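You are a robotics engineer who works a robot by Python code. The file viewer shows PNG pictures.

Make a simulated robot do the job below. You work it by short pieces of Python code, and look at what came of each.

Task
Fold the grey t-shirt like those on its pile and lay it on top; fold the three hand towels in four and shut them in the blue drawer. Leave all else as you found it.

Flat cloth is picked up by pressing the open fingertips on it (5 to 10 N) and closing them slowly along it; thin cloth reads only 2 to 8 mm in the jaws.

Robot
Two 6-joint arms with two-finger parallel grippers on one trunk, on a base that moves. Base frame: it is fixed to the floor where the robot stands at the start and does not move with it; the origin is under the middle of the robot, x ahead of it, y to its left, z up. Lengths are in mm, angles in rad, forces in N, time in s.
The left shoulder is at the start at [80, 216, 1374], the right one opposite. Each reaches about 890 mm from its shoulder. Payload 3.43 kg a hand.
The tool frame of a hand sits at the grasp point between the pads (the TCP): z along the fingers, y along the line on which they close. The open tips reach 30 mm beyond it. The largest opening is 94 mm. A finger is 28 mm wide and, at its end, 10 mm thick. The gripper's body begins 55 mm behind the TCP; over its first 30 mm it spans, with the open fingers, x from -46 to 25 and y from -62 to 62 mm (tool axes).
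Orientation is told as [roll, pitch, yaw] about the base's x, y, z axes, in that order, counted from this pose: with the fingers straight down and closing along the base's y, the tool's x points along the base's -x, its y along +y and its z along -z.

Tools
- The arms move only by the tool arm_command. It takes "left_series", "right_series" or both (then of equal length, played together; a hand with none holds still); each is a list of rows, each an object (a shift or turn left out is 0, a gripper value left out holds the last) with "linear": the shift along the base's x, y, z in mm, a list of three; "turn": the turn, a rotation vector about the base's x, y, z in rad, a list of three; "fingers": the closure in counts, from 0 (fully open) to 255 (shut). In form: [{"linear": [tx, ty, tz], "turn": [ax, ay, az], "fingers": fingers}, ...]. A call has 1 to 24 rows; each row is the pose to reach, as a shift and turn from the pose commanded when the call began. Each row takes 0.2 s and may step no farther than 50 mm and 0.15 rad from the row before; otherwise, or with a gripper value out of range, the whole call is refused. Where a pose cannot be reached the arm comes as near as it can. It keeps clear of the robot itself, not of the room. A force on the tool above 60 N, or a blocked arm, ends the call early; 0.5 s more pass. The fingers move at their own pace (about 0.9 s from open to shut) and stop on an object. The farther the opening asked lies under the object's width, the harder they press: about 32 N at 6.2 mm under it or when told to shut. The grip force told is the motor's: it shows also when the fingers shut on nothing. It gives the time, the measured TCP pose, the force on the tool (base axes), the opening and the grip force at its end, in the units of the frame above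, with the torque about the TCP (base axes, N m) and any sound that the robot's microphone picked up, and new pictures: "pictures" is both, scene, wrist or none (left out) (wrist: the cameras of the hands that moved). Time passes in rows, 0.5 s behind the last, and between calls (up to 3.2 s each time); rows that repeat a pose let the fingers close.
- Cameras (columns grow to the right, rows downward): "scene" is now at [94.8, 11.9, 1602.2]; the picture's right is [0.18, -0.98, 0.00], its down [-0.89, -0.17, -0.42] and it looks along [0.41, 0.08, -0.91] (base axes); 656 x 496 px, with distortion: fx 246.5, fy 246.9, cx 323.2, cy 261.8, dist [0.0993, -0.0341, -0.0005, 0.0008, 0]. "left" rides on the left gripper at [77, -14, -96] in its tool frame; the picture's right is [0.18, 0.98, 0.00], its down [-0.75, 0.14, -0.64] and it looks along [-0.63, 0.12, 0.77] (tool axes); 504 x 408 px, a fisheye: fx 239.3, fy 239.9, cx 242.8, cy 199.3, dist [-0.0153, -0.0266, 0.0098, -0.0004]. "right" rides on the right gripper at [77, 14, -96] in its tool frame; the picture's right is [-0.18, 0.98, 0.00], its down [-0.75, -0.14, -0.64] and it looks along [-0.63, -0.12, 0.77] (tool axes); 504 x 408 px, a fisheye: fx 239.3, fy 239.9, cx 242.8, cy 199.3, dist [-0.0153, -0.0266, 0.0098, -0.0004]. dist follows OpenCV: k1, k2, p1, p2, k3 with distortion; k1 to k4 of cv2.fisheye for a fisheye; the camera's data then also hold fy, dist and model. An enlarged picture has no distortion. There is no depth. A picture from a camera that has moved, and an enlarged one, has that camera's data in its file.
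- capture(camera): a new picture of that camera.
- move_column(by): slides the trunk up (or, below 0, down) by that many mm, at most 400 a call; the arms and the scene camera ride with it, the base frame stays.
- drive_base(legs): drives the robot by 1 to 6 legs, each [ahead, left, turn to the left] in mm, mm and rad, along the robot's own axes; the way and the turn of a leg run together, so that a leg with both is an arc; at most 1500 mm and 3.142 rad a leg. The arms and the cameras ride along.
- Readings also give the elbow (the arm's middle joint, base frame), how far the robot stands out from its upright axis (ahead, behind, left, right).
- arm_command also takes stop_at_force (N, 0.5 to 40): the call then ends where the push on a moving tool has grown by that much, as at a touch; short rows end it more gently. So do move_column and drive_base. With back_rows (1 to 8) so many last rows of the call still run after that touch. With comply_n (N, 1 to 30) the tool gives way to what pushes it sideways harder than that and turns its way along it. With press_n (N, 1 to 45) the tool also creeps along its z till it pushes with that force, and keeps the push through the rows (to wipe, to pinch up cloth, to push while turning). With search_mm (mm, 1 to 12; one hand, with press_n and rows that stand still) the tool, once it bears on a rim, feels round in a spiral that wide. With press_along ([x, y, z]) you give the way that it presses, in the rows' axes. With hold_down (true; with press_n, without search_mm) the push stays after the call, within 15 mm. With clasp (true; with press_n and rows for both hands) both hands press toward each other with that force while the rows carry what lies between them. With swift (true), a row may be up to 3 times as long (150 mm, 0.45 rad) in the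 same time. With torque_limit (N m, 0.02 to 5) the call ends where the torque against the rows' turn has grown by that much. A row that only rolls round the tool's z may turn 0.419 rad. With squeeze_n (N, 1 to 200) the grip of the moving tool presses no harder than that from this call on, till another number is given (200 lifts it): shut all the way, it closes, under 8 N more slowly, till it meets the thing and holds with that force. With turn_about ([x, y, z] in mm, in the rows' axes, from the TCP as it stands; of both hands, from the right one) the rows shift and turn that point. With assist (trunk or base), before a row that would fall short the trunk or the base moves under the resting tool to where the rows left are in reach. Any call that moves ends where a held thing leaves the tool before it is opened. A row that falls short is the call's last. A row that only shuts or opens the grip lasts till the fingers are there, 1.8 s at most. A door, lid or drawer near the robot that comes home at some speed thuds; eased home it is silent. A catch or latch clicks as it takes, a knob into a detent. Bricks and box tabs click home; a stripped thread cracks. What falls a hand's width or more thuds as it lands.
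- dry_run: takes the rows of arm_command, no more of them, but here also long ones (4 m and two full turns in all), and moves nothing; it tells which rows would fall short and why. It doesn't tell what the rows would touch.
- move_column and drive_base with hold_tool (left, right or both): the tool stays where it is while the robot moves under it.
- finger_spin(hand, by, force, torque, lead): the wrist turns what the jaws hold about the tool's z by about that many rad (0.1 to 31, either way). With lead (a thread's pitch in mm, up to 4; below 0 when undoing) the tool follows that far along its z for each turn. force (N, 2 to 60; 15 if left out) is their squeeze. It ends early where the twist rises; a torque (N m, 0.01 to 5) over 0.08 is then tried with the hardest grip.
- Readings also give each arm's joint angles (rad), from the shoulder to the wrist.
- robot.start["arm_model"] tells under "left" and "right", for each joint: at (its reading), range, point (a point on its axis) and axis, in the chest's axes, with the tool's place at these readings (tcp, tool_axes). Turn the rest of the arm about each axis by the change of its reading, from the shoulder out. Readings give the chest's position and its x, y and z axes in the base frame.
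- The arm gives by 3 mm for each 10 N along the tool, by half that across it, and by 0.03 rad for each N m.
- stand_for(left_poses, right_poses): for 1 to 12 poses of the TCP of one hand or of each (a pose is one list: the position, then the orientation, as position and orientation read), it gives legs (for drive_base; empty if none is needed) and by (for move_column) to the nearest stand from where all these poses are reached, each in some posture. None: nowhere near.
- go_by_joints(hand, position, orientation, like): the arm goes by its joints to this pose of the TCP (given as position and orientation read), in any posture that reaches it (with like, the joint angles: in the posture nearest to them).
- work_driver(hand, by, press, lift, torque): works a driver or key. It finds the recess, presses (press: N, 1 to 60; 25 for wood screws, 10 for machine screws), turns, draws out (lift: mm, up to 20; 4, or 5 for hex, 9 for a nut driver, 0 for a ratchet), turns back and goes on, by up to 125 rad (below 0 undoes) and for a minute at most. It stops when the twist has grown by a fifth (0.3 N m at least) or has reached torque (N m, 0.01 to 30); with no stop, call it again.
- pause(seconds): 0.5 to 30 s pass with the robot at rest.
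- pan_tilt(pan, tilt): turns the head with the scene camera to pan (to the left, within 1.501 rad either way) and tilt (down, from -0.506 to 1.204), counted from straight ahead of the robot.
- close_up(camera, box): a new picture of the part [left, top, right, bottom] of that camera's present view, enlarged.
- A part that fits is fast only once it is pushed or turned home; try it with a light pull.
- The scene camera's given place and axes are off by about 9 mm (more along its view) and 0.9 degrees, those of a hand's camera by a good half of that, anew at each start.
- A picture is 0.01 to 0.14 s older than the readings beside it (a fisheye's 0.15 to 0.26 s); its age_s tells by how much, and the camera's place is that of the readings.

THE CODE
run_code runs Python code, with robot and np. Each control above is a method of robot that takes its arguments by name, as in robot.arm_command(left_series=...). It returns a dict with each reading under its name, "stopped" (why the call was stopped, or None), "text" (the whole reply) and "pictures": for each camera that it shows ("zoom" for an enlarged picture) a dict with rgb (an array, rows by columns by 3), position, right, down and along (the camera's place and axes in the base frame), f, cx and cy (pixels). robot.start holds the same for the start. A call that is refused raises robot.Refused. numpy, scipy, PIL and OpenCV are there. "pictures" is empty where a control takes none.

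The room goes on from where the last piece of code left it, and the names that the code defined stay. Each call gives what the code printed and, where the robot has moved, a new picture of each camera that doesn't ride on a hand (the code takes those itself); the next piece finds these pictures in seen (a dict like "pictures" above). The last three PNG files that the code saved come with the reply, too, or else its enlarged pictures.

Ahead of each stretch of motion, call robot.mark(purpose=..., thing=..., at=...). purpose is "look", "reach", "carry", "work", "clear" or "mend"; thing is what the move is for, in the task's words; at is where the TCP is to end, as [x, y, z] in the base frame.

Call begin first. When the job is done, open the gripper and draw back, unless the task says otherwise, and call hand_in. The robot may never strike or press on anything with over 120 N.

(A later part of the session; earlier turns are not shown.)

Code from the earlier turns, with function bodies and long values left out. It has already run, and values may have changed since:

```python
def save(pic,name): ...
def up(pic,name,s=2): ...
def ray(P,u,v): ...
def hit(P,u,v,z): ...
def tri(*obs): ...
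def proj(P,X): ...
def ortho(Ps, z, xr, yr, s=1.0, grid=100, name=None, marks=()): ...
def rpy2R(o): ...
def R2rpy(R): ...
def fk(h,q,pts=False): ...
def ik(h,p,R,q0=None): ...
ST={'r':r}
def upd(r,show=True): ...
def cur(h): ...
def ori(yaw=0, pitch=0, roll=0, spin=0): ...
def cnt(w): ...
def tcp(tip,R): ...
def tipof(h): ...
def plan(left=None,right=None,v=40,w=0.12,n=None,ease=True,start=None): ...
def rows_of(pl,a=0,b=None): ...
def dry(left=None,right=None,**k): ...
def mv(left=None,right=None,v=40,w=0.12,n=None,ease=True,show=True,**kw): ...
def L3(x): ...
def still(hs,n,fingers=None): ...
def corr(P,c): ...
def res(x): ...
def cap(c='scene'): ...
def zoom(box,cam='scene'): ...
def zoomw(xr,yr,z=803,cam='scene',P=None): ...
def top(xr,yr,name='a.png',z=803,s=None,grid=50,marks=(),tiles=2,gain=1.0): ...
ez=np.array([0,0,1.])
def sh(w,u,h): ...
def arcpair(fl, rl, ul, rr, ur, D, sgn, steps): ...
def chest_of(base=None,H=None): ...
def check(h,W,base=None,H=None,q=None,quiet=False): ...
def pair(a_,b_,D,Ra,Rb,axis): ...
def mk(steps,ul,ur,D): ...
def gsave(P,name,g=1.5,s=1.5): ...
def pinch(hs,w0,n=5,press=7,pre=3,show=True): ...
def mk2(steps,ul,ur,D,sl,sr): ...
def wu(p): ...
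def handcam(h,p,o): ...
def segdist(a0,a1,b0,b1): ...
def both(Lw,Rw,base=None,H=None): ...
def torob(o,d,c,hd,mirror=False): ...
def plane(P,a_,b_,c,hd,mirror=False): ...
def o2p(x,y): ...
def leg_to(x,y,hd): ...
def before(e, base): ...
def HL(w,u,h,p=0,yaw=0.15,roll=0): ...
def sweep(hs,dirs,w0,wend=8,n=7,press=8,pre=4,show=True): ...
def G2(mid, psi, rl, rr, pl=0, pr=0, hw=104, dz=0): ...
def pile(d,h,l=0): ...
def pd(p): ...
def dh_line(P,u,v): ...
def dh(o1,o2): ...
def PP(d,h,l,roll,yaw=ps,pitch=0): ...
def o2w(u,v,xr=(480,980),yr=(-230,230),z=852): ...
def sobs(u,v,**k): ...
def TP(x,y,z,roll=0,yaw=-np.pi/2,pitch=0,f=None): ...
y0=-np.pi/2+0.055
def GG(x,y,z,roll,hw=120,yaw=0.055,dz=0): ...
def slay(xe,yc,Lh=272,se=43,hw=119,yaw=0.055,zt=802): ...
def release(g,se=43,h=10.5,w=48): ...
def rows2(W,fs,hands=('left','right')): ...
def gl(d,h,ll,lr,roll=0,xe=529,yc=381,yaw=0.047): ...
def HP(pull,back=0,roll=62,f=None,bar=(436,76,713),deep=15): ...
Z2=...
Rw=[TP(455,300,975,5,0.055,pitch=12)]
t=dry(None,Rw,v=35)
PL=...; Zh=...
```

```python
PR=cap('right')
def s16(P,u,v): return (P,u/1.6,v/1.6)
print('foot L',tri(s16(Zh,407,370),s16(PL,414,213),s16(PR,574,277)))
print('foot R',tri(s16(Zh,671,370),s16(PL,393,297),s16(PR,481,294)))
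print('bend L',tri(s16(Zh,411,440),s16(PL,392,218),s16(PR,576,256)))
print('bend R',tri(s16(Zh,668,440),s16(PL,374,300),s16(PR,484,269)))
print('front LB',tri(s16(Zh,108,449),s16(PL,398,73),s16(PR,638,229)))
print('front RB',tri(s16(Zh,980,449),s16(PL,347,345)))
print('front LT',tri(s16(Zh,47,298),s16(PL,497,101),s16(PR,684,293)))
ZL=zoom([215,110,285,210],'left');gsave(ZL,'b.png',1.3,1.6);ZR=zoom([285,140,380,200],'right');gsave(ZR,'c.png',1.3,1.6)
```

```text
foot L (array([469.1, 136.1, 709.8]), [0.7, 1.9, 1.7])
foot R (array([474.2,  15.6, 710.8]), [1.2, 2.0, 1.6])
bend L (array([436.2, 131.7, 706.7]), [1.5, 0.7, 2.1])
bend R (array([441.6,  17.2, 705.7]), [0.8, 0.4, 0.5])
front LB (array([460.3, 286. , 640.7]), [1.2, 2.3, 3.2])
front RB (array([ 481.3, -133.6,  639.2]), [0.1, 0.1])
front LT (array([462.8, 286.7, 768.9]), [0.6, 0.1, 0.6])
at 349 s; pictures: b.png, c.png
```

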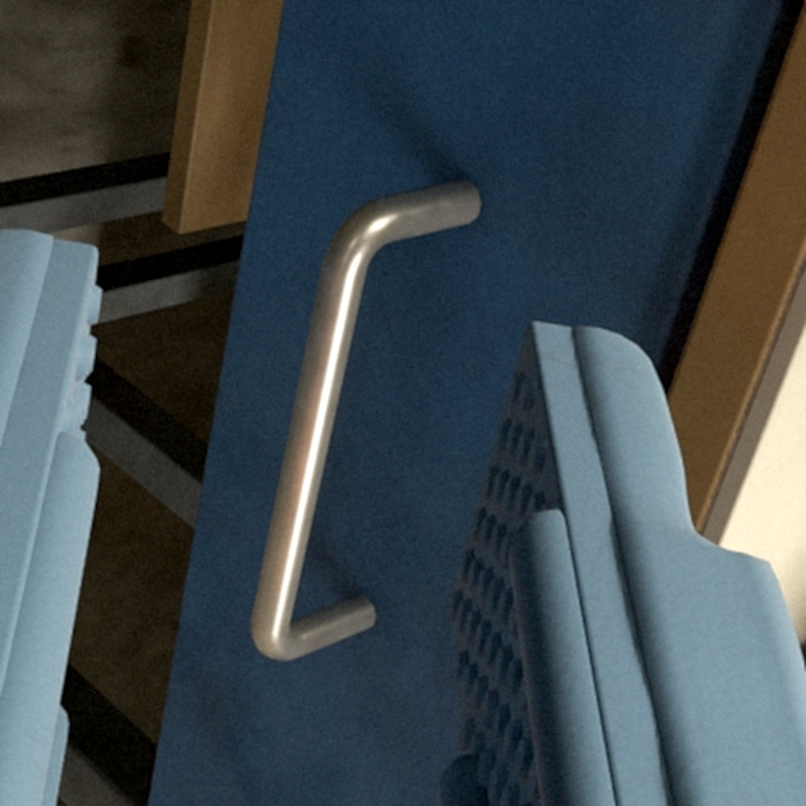

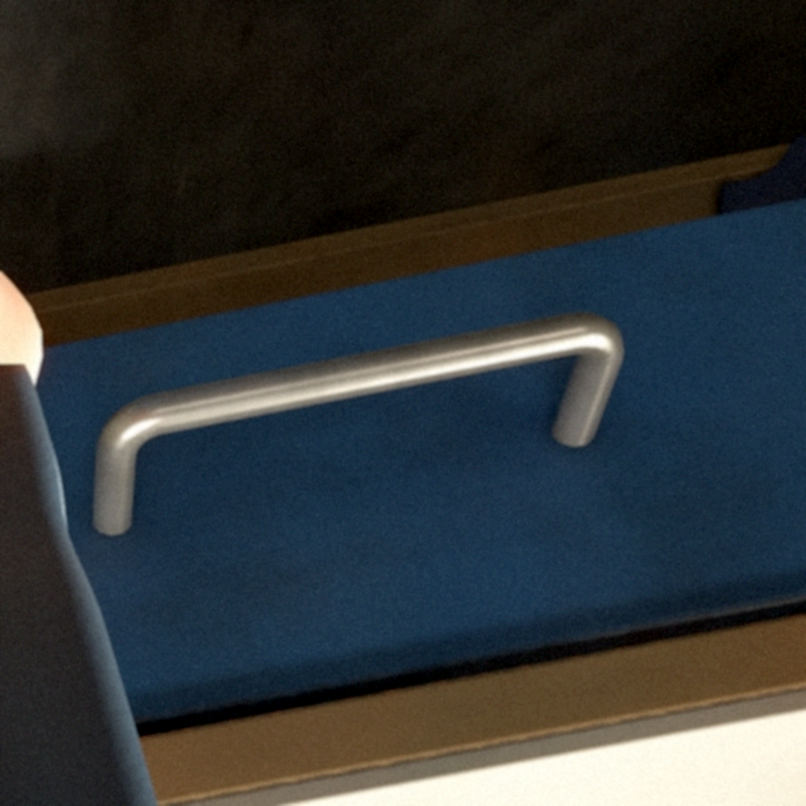

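```python
bar=(436.5,74.5,708)
robot.mark(purpose='reach',thing='blue drawer, its handle',at=L3(HP(0,0,42,bar=bar)[0]))
Lw=[HP(0,85,42,f=30,bar=bar),HP(0,35,42,bar=bar)];Rw=[TP(275,-230,905,0,0.055,pitch=6),TP(280,-245,905,0,0.055,pitch=6)]
t=dry(Lw+[HP(0,0,42,bar=bar),HP(130,0,42,bar=bar),HP(270,0,42,bar=bar)],Rw,v=35)
if 'every row' in t:
    mv(Lw,Rw,v=35)
    PL=cap('left');ZL=zoom([170,80,330,240],'left');gsave(ZL,'b.png',1.3,1.6)
    print(proj(ZL,[np.array(bar)+np.array([-0.05,1,0])*k for k in (-57,0,57)])*1.6)
```

```text
19 rows: right hand would fall short: row 6, 7, 8, 9, 10, 11, 12, 13, 14, 15, 16, 17, 18, 19 (row 6: joint 5 at its end (1 is at the shoulder); short by 9.0 mm and 0.017 rad; the last pose is in reach with the trunk moved by 50.0 mm; with assist the robot looks for a place from which the rows are in reach)
at 349 s; pictures: scene
```

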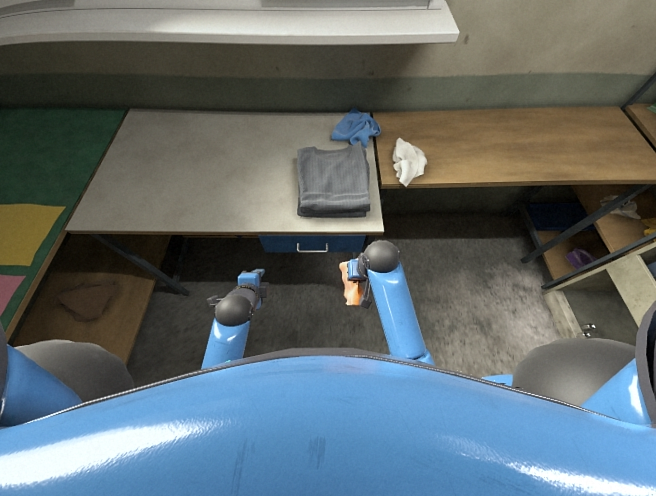

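```python
Rw=[TP(280,-215,905,0,0.055,pitch=12),TP(290,-235,905,0,0.055,pitch=12)]
t=dry(Lw+[HP(0,0,42,bar=bar),HP(130,0,42,bar=bar),HP(270,0,42,bar=bar)],Rw,v=35)
if 'every row' in t:
    mv(Lw,Rw,v=35)
    PL=cap('left');ZL=zoom([170,80,330,240],'left');gsave(ZL,'b.png',1.3,1.6)
    print(proj(ZL,[np.array(bar)+np.array([-0.05,1,0])*k for k in (-57,0,57)])*1.6)
```

```text
19 rows: every row is in reach
t=351.2 stop=None base=[-148.7, 1.0, 0.057] chest=[-151.6, 2.7, 1354.3]
 left: p=[403.0, 71.8, 744.6] o=[0.736, -0.002, -1.517] F=[0.4, 2.7, 1.7] w=29.1 g=0.0 q=[-0.478, 0.12, 0.0, 1.241, -0.475, -0.74, -0.84]
 right: p=[283.6, -234.8, 933.8] o=[0.0, -0.213, 0.052] F=[-1.1, 0.3, -0.3] w=7.5 g=27.1 q=[0.15, -0.056, 0.0, 2.21, 0.033, -1.943, -0.133]
 left joints allow a turn about the tool's z of: [2.094, -3.84]
 right joints allow a turn about the tool's z of: [3.142, -2.793]
[[286.291 630.855]
 [337.942 366.154]
 [418.093 -44.61 ]]
at 352 s; pictures: scene, b.png
```

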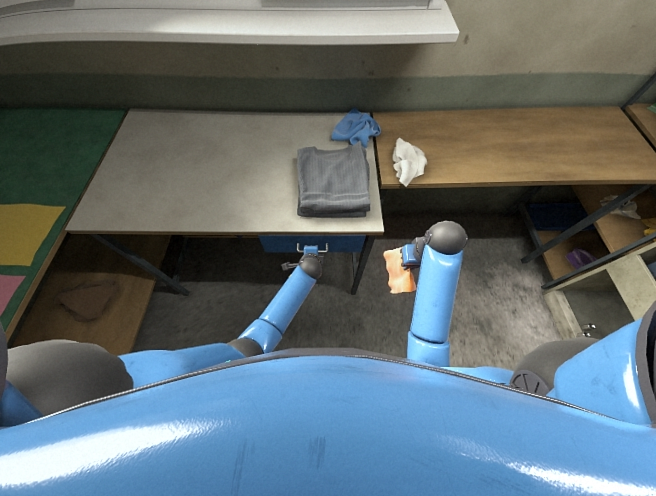

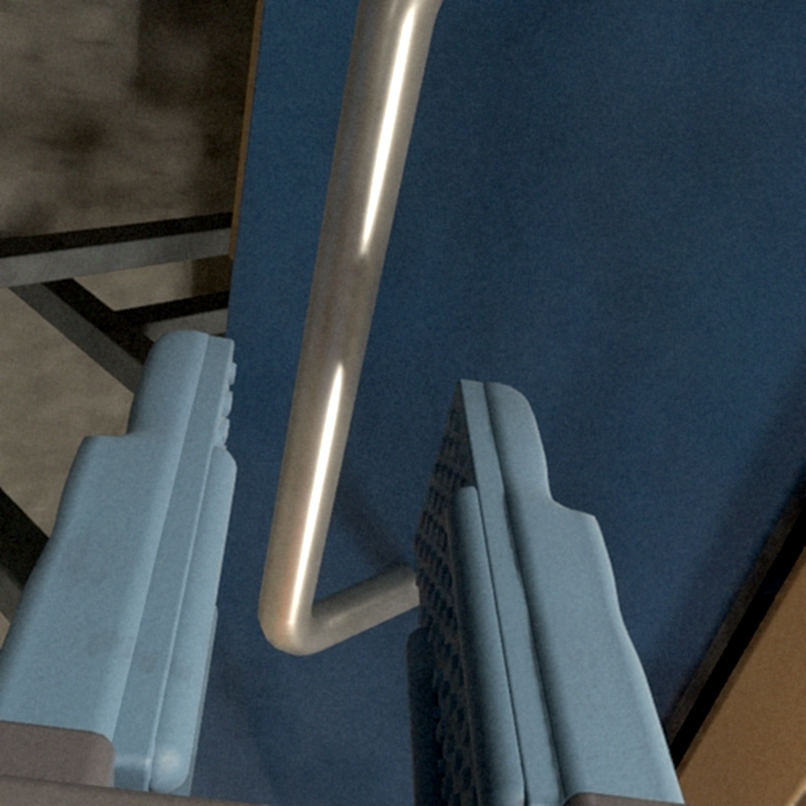

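```python
pl=plan([HP(0,0,42,bar=bar,deep=16)],None,v=18);kw_=rows_of(pl);kw_['left_series'][-1]['fingers']=255;kw_['left_series'].append(dict(kw_['left_series'][-1]))
upd(robot.arm_command(**kw_))
robot.mark(purpose='work',thing='blue drawer: pull it open',at=L3(HP(260,0,42,bar=bar)[0]))
dv=-np.array([np.cos(.05),np.sin(.05),0])
upd(robot.arm_command(left_series=[{'linear':L3(dv*k)} for k in (5,10,16,24)],stop_at_force=30))
P=cap();Zh=zoomw((380,480),(-140,300),z=740,P=P);gsave(Zh,'a.png',1.5,1.6)
```

```text
t=354.0 stop=None base=[-150.1, 1.2, 0.059] chest=[-151.7, 2.7, 1354.3]
 left: p=[426.8, 74.2, 717.7] o=[0.726, -0.004, -1.513] F=[-0.7, 0.9, 0.7] w=9.9 g=32.7 q=[-0.447, 0.225, 0.0, 1.014, -0.51, -0.628, -0.796]
 right: p=[283.7, -234.8, 933.5] o=[0.0, -0.213, 0.052] F=[-1.2, 0.2, 0.2] w=7.5 g=27.2 q=[0.15, -0.056, 0.0, 2.21, 0.033, -1.943, -0.133]
 left joints allow a turn about the tool's z of: [2.094, -3.665]
t=355.3 stop=None base=[-150.0, 1.1, 0.059] chest=[-151.1, 2.3, 1354.3]
 left: p=[404.7, 73.1, 717.7] o=[0.728, -0.004, -1.513] F=[5.0, -2.0, 1.1] w=9.9 g=32.2 q=[-0.473, 0.157, 0.0, 1.107, -0.517, -0.66, -0.778]
 right: p=[284.0, -235.4, 933.3] o=[0.0, -0.213, 0.052] F=[0.4, 1.0, -0.5] w=7.5 g=27.1 q=[0.15, -0.056, 0.0, 2.21, 0.033, -1.943, -0.133]
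 left joints allow a turn about the tool's z of: [2.094, -3.665]
at 355 s; pictures: scene, a.png
```

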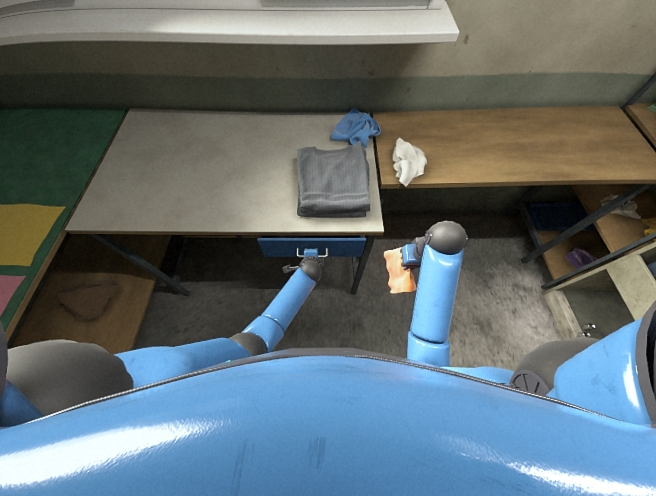

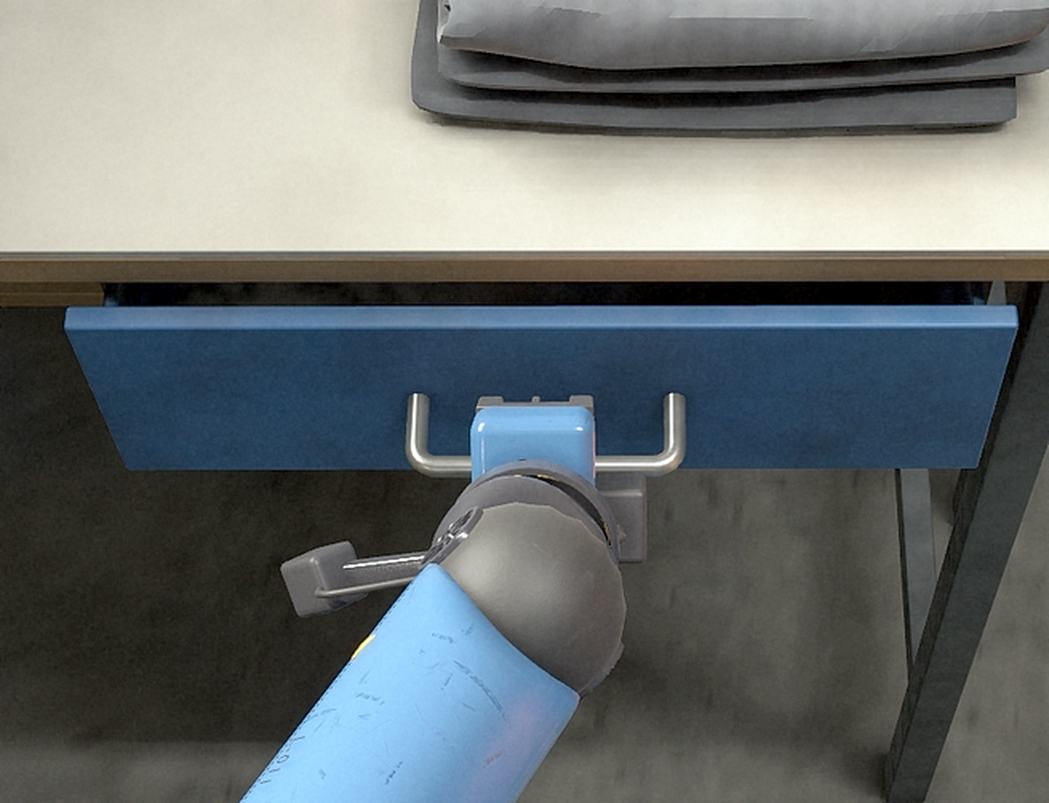

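```python
ks=[8,24,46,70,94,118,140,158,170,176]
upd(robot.arm_command(left_series=[{'linear':L3(dv*k)} for k in ks],comply_n=8))
if not ST['r']['stopped'] and abs(ST['r']['left_force'][0])<15:
    upd(robot.arm_command(left_series=[{'linear':L3(dv*k)} for k in (10,20,30,40,50,58)],stop_at_force=12))
P=cap();Zh=zoomw((170,480),(-160,310),z=720,P=P);gsave(Zh,'a.png',1.5,1.6);PR=cap('right');gsave(PR,'c.png',1.4,1.6)
```

```text
t=357.8 stop=None base=[-150.1, 1.2, 0.059] chest=[-151.1, 2.5, 1354.3]
 left: p=[228.9, 64.1, 717.8] o=[0.729, 0.0, -1.51] F=[4.2, -0.5, 0.0] w=9.9 g=31.9 q=[-0.812, -0.248, 0.0, 1.539, -0.689, -0.873, -0.41]
 right: p=[284.0, -235.1, 933.2] o=[0.0, -0.213, 0.052] F=[0.3, 1.2, -1.0] w=7.5 g=27.5 q=[0.15, -0.056, 0.0, 2.21, 0.033, -1.941, -0.133]
 left joints allow a turn about the tool's z of: [2.618, -3.316]
t=360.8 stop=None base=[-150.0, 1.2, 0.059] chest=[-151.1, 2.4, 1354.3]
 left: p=[170.9, 61.2, 717.9] o=[0.729, -0.002, -1.51] F=[2.6, -0.4, 0.7] w=9.9 g=32.2 q=[-1.016, -0.34, 0.0, 1.611, -0.75, -0.984, -0.209]
 right: p=[284.0, -235.2, 933.2] o=[0.0, -0.213, 0.052] F=[0.2, 1.3, -0.9] w=7.5 g=26.6 q=[0.15, -0.056, 0.0, 2.21, 0.033, -1.943, -0.133]
 left joints allow a turn about the tool's z of: [2.793, -3.142]
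at 361 s; pictures: scene, a.png, c.png
```

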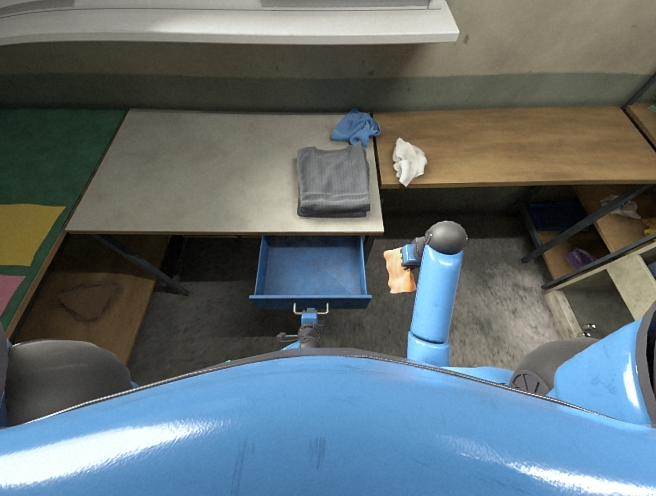

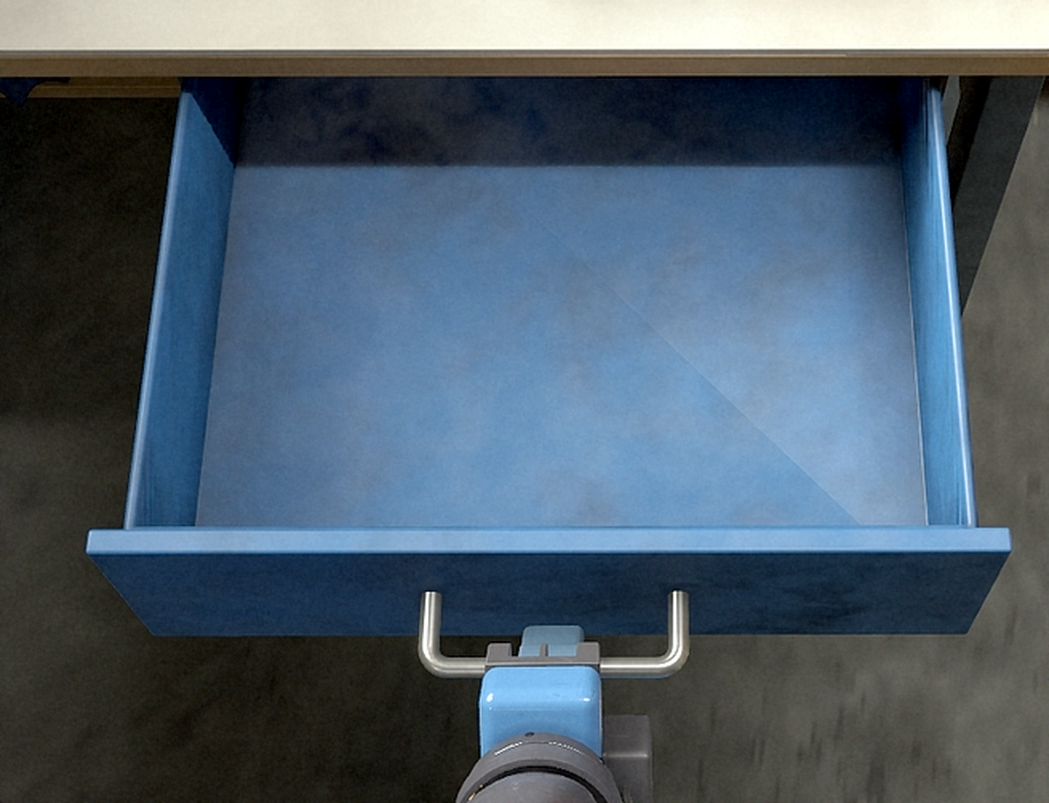

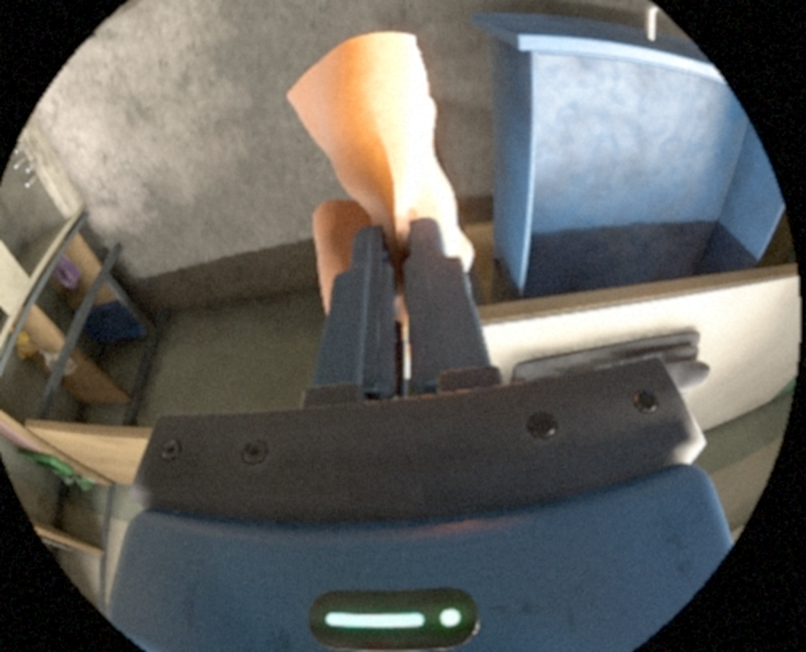

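```python
print('floor L',tri(s16(Zh,234,165),s16(PR,717,221)))
print('front top R',tri(s16(Zh,1008,529),s16(PR,519,49)))
print('wall top R front',tri(s16(Zh,973,527),s16(PR,535,52)))
for z in (650,655,660):
    print(z,[hit(*s16(Zh,*q),z).round() for q in [(234,165),(196,524),(903,165),(927,524)]])
for z in (750,758):
    print(z,[hit(*s16(Zh,*q),z).round() for q in [(190,92),(133,527),(930,92),(970,527)]])
print([hit(*s16(Zh,*q),769).round() for q in [(90,530),(1008,529),(88,550),(1011,550)]])
# the hanging towel seen from the side
Zt=zoom([375,235,435,300]);gsave(Zt,'a.png',0.9,1.5);print(tipof('right'))
```

```text
floor L (array([484.3, 271.1, 647.6]), [1.8, 1.8])
front top R (array([ 241.7, -146.7,  764.5]), [2.1, 2.1])
wall top R front (array([ 245. , -132.1,  755.7]), [2.1, 2.1])
650 [array([481., 271., 650.]), array([263., 258., 650.]), array([ 500., -116.,  650.]), array([ 282., -126.,  650.])]
655 [array([478., 269., 655.]), array([261., 257., 655.]), array([ 497., -116.,  655.]), array([ 280., -125.,  655.])]
660 [array([475., 268., 660.]), array([259., 255., 660.]), array([ 494., -115.,  660.]), array([ 278., -125.,  660.])]
750 [array([467., 272., 750.]), array([225., 261., 750.]), array([ 486., -118.,  750.]), array([ 245., -132.,  750.])]
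758 [array([462., 270., 758.]), array([223., 258., 758.]), array([ 481., -117.,  758.]), array([ 242., -131.,  758.])]
[array([217., 274., 769.]), array([ 238., -146.,  769.]), array([207., 273., 769.]), array([ 228., -147.,  769.])]
[ 290.333 -234.87   903.878]
at 361 s; pictures: a.png
```

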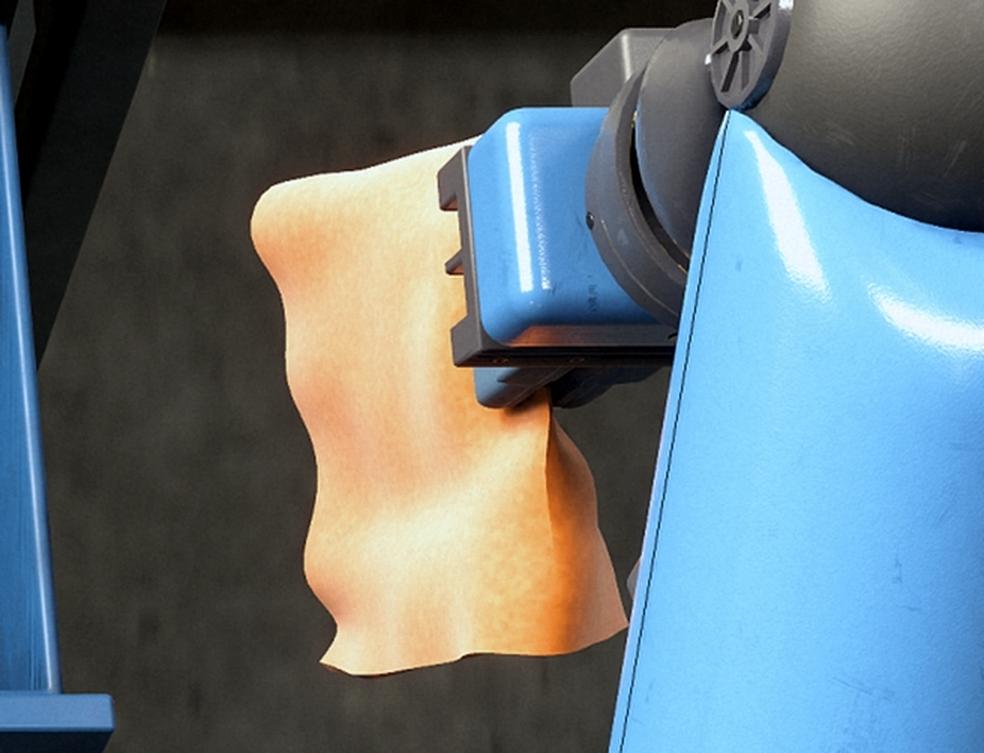

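```python
DO=np.array([228.,65,650]);dx_=np.array([np.cos(.05),np.sin(.05),0]);dy_=np.array([-np.sin(.05),np.cos(.05),0])
def DP(d,l,h,roll=0,f=None,pitch=0):
    p=DO+d*dx_+l*dy_+h*ez;return TP(p[0],p[1],p[2],roll,0.05,pitch=pitch,f=f)
robot.mark(purpose='clear',thing='blue drawer, its handle',at=[230,380,900])
upd(robot.arm_command(left_series=[{'linear':[0,0,0],'fingers':cnt(30)}]),False)
robot.mark(purpose='carry',thing='orange hand towel into the blue drawer',at=L3(DP(112,150,200)[0]))
Lw=[HP(256,40,42,bar=bar),TP(160,200,830,40,y0),TP(235,400,880,35,y0),TP(240,410,880,35,y0)]
Rw=[TP(292,-232,905,0,0.055,pitch=12),DP(90,-180,262,0,pitch=9),DP(112,60,258,5,pitch=3),DP(112,150,200,6)]
t=dry(Lw,Rw,v=40)
check('right',[DP(112,150,140,6),DP(112,120,90,20),DP(112,60,22,45)])
if 'every row' in t:
    mv(Lw,Rw,v=40)
    P=cap();Zh=zoomw((170,480),(-160,310),z=720,P=P);gsave(Zh,'a.png',1.2,1.6);PR=cap('right');gsave(PR,'c.png',1.2,1.6);PL=cap('left');gsave(PL,'b.png',1.2,1.6)
```

```text
16 rows: left hand would fall short: row 2, 8, 9, 10, 11, 12, 13, 14, 15, 16 (row 2: the arm would meet the robot's body; short by 27.0 mm and 0.0 rad; another posture of the arm reaches the last pose; with assist the robot looks for a place from which the rows are in reach)
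right [332.5, 217.3, 819.8] err 0.0 [-0.74  0.66  0.    0.82  0.08 -1.41  0.74] elbow [ 116.  -28. 1090.] wrist [ 334.  196. 1024.]
right [334.4, 180.2, 768.2] err 0.0 [-0.62  0.49  0.    0.91  0.3  -1.2   0.54] elbow [  99.  -82. 1052.] wrist [338. 110. 961.]
right [337.9, 109.3, 693.2] err 0.0 [-0.34  0.48  0.    0.48  0.99 -0.92 -0.26] elbow [ 126. -129. 1051.] wrist [345. -35. 838.]
at 362 s; pictures: scene
```

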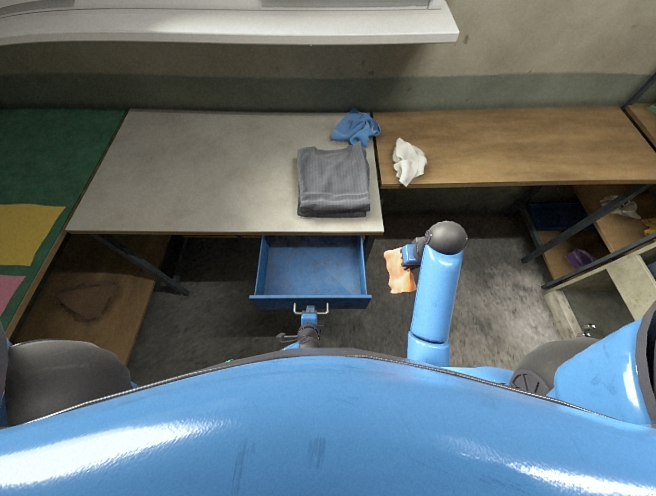

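```python
Lw=[TP(174,62,722,30,y0),TP(172,120,790,22,y0),TP(225,330,860,28,y0),TP(245,400,875,32,y0)]
t=dry(Lw,Rw,v=40)
if 'every row' in t:
    mv(Lw,Rw,v=40)
    P=cap();Zh=zoomw((170,480),(-160,310),z=720,P=P);gsave(Zh,'a.png',1.2,1.6);PR=cap('right');gsave(PR,'c.png',1.2,1.6);PL=cap('left');gsave(PL,'b.png',1.2,1.6)
```

```text
16 rows: every row is in reach
t=366.0 stop=None base=[-150.1, 1.2, 0.059] chest=[-151.8, 3.1, 1354.3]
 left: p=[229.3, 399.0, 900.0] o=[0.56, -0.003, -1.513] F=[-0.3, 0.6, 1.6] w=29.7 g=0.1 q=[0.642, -0.222, 0.0, 2.164, 0.325, -1.482, -2.161]
 right: p=[332.8, 217.1, 880.2] o=[0.105, 0.002, 0.056] F=[0.2, 0.2, -0.2] w=7.5 g=26.3 q=[-0.744, 0.635, 0.0, 1.051, 0.079, -1.616, 0.747]
 left joints allow a turn about the tool's z of: [0.698, -5.061]
 right joints allow a turn about the tool's z of: [2.269, -3.665]
at 367 s; pictures: scene, a.png, c.png, b.png
```

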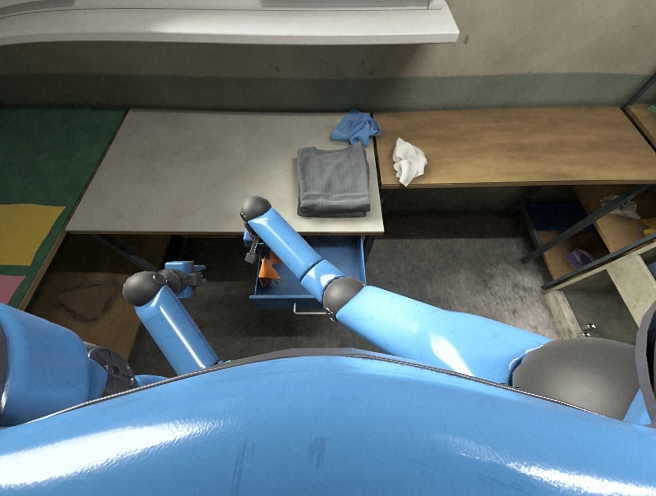

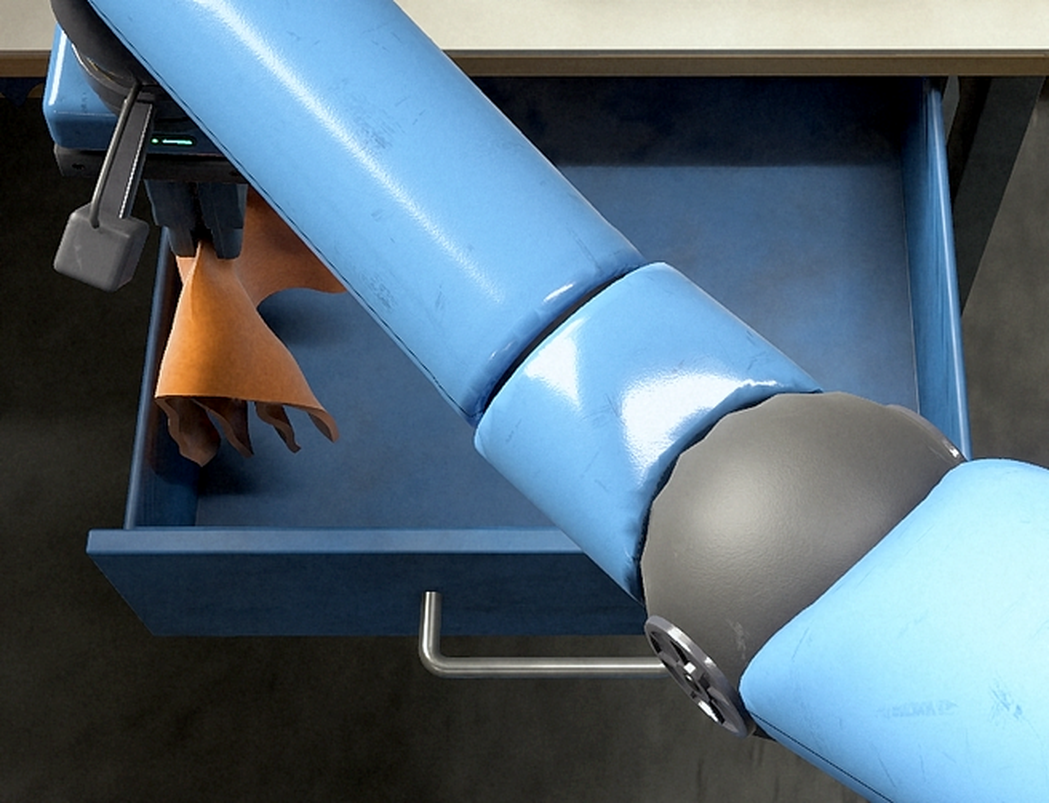

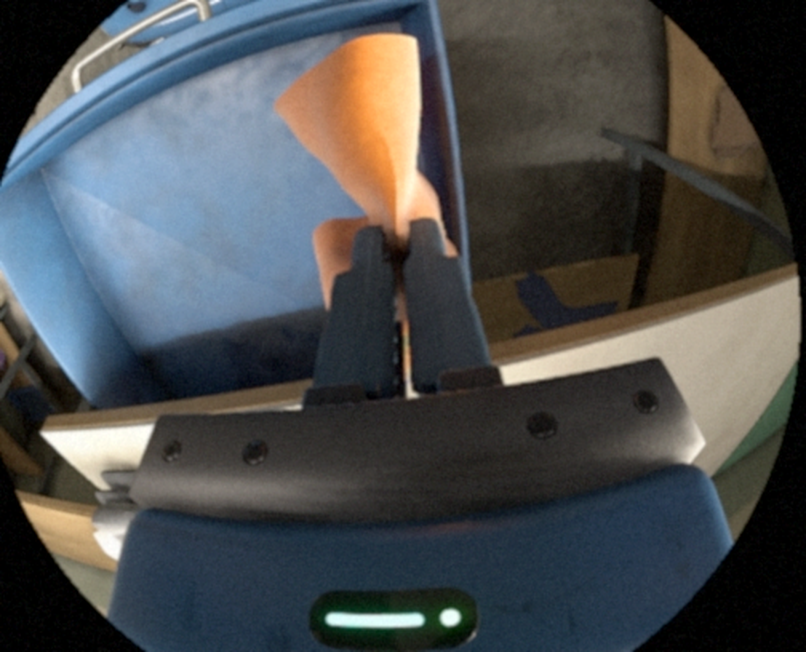

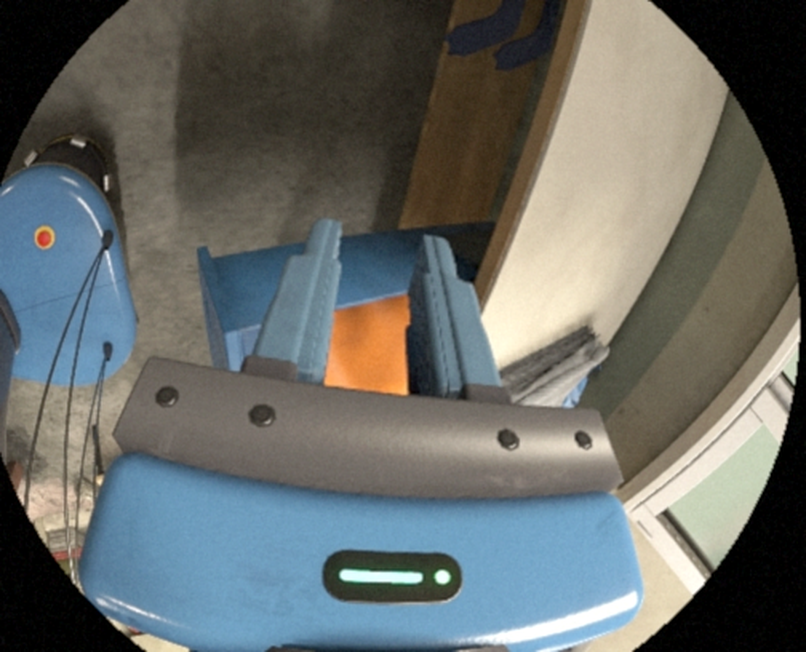

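```python
Rw=[DP(112,168,162,13),DP(112,160,138,20),DP(112,122,120,29),DP(112,80,92,38),DP(112,36,54,45),DP(112,8,28,48),DP(112,0,22,48)]
t=dry(None,Rw,v=22)
if 'every row' in t:
    mv(None,Rw,v=22)
    P=cap();Zh=zoomw((230,450),(0,290),z=670,P=P);gsave(Zh,'a.png',1.2,1.6);PR=cap('right');gsave(PR,'c.png',1.2,1.6);PL=cap('left');gsave(PL,'b.png',1.2,1.6)
```

```text
15 rows: every row is in reach
t=370.7 stop=None base=[-150.0, 1.2, 0.059] chest=[-151.8, 2.9, 1354.3]
 left: p=[229.2, 398.8, 900.1] o=[0.56, -0.002, -1.513] F=[-0.3, 0.7, 1.4] w=29.7 g=0.0 q=[0.642, -0.222, 0.0, 2.164, 0.325, -1.482, -2.161]
 right: p=[341.4, 48.1, 692.3] o=[0.832, 0.003, 0.049] F=[0.4, -0.8, -2.0] w=6.6 g=24.0 q=[-0.197, 0.41, 0.0, 0.574, 0.986, -1.054, -0.346]
 right joints allow a turn about the tool's z of: [3.316, -2.618]
at 371 s; pictures: scene, a.png, c.png, b.png
```

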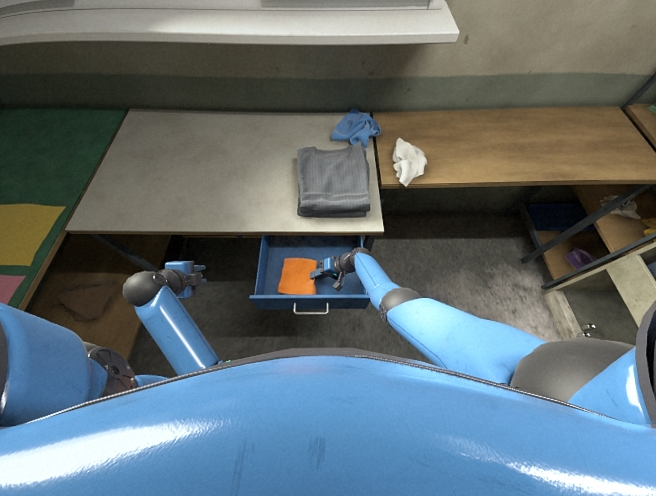

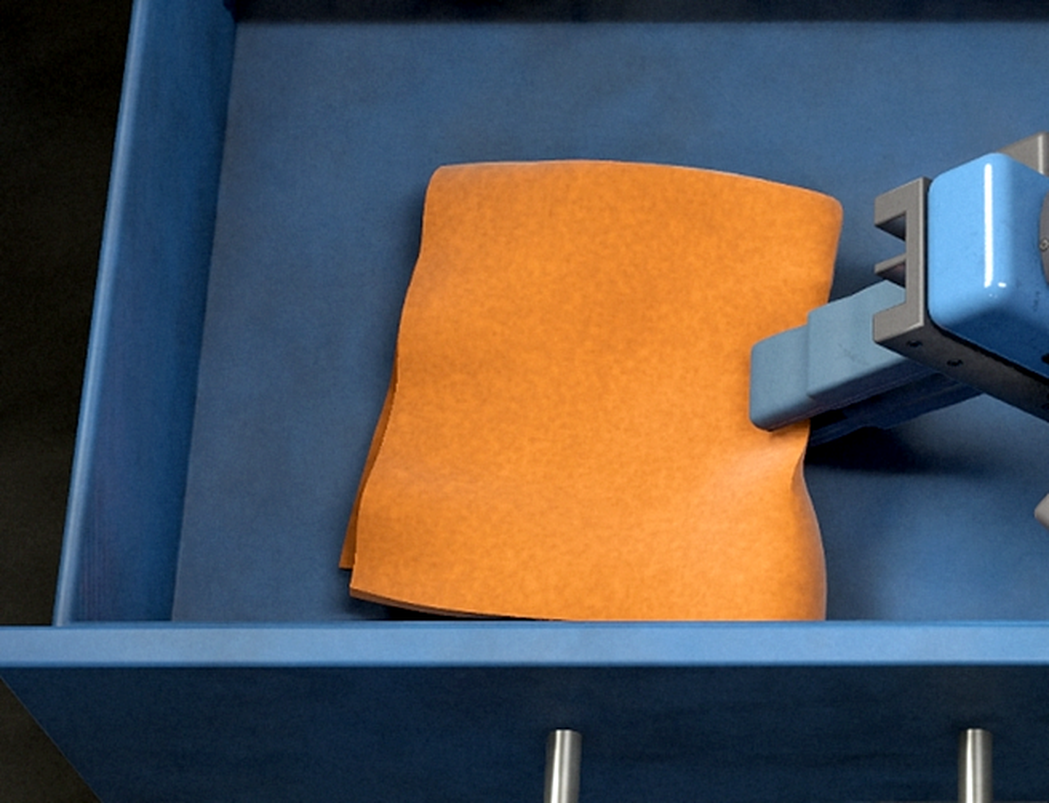

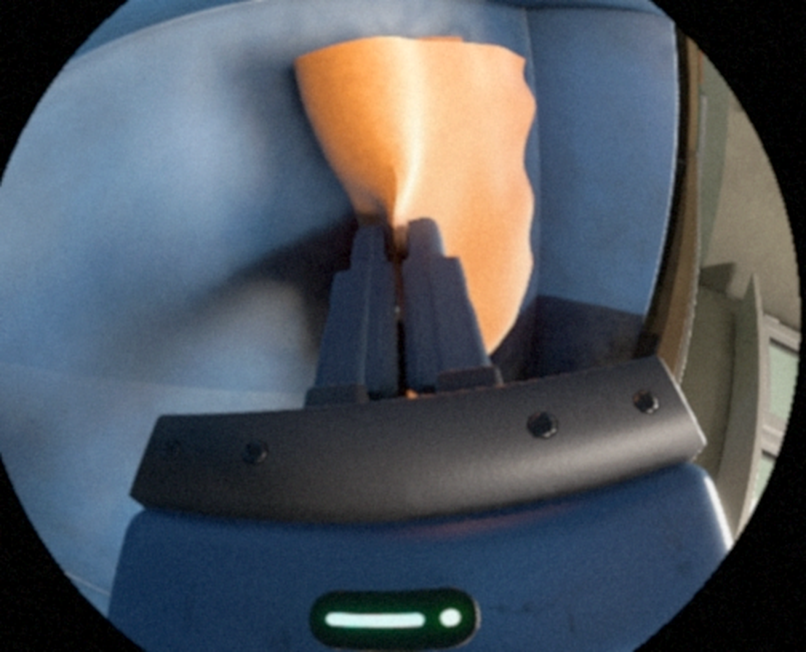

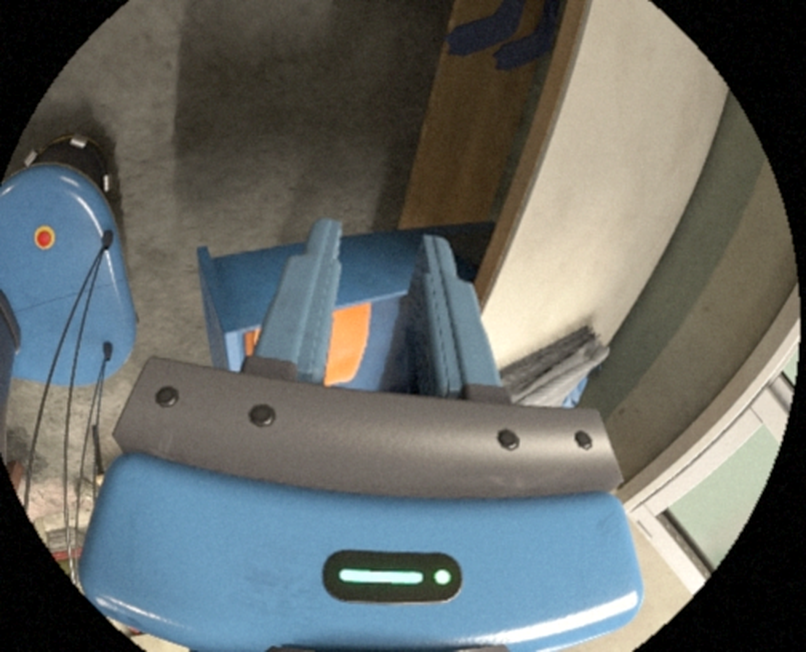

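```python
robot.mark(purpose='clear',thing='orange hand towel',at=L3(DP(100,-120,230)[0]))
e=DP(112,-1,25,48);p0,R0=cur('right')
upd(robot.arm_command(right_series=[{'linear':L3(e[0]-p0),'fingers':cnt(30)}]*2),False)
Rw=[DP(112,-26,42,48),DP(108,-55,110,42),DP(100,-110,215,20,pitch=8)]
t=dry(None,Rw,v=35)
if 'every row' in t:
    mv(None,Rw,v=35)
    P=cap();Zh=zoomw((230,450),(0,290),z=670,P=P);gsave(Zh,'a.png',1.2,1.6);PR=cap('right');gsave(PR,'c.png',1.2,1.6)
    ortho([PR],665,(200,480),(-20,290),3,20,'b.png')
```

```text
8 rows: every row is in reach
t=373.6 stop=None base=[-150.0, 1.2, 0.059] chest=[-151.8, 2.9, 1354.3]
 left: p=[229.2, 398.8, 900.1] o=[0.56, -0.002, -1.513] F=[-0.6, 1.4, 1.3] w=29.7 g=0.0 q=[0.642, -0.222, 0.0, 2.164, 0.325, -1.482, -2.161]
 right: p=[329.9, -50.8, 893.8] o=[0.346, -0.141, 0.054] F=[0.2, -0.1, -1.4] w=29.7 g=0.1 q=[-0.178, 0.091, 0.0, 1.874, 0.321, -1.756, 0.246]
 right joints allow a turn about the tool's z of: [2.618, -3.142]
at 374 s; pictures: scene, a.png, c.png, b.png
```

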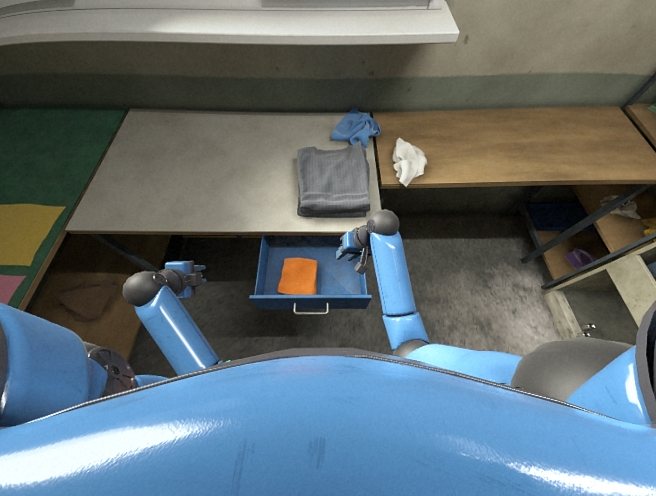

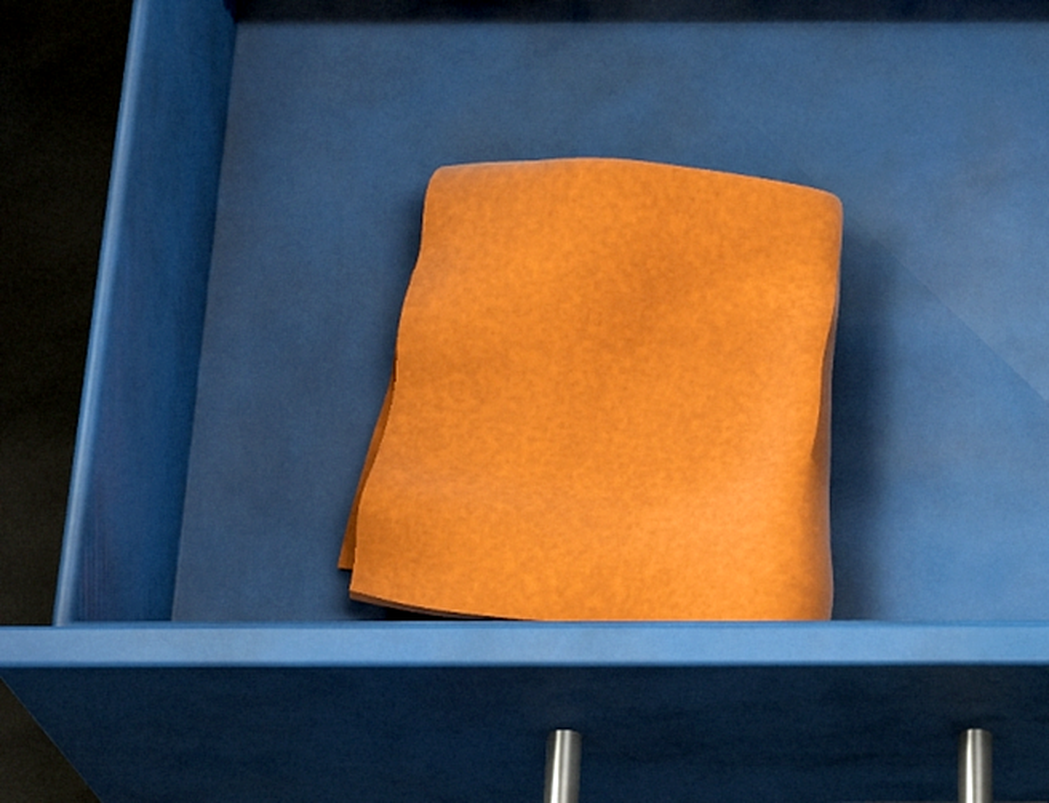

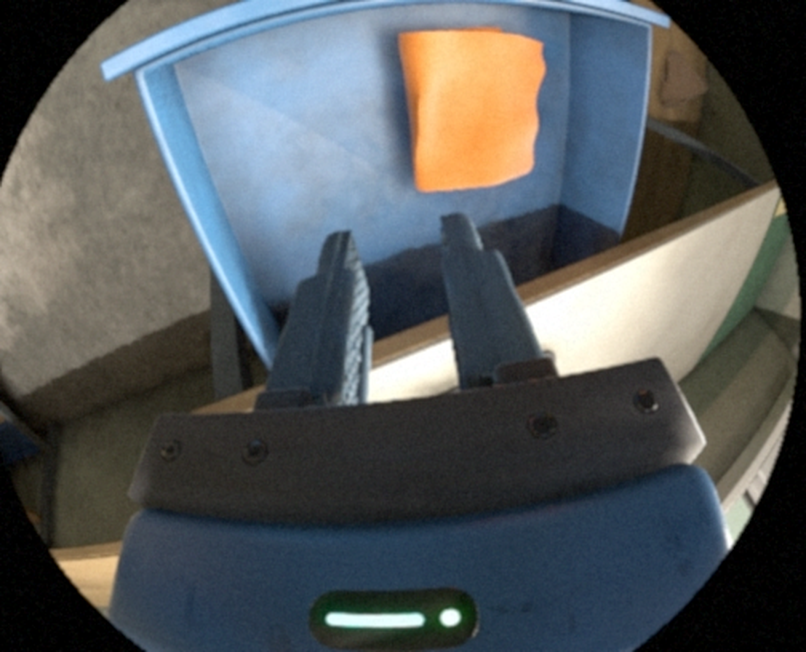

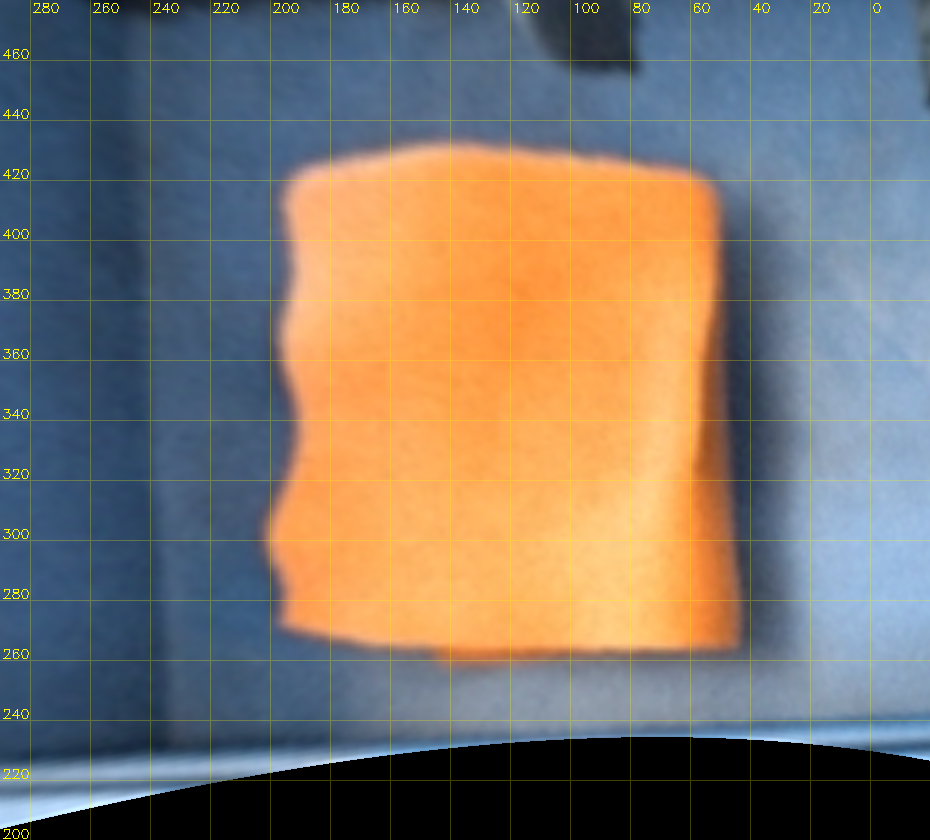

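```python
ZR=zoom([240,0,350,70],'right');gsave(ZR,'c.png',0.8,1.8)
ZL=zoom([140,180,240,250],'left');gsave(ZL,'b.png',1.0,1.8)
Z2=zoom([272,275,302,298]);gsave(Z2,'a.png',1.0,1.4)
```

```text
at 374 s; pictures: c.png, b.png, a.png
```

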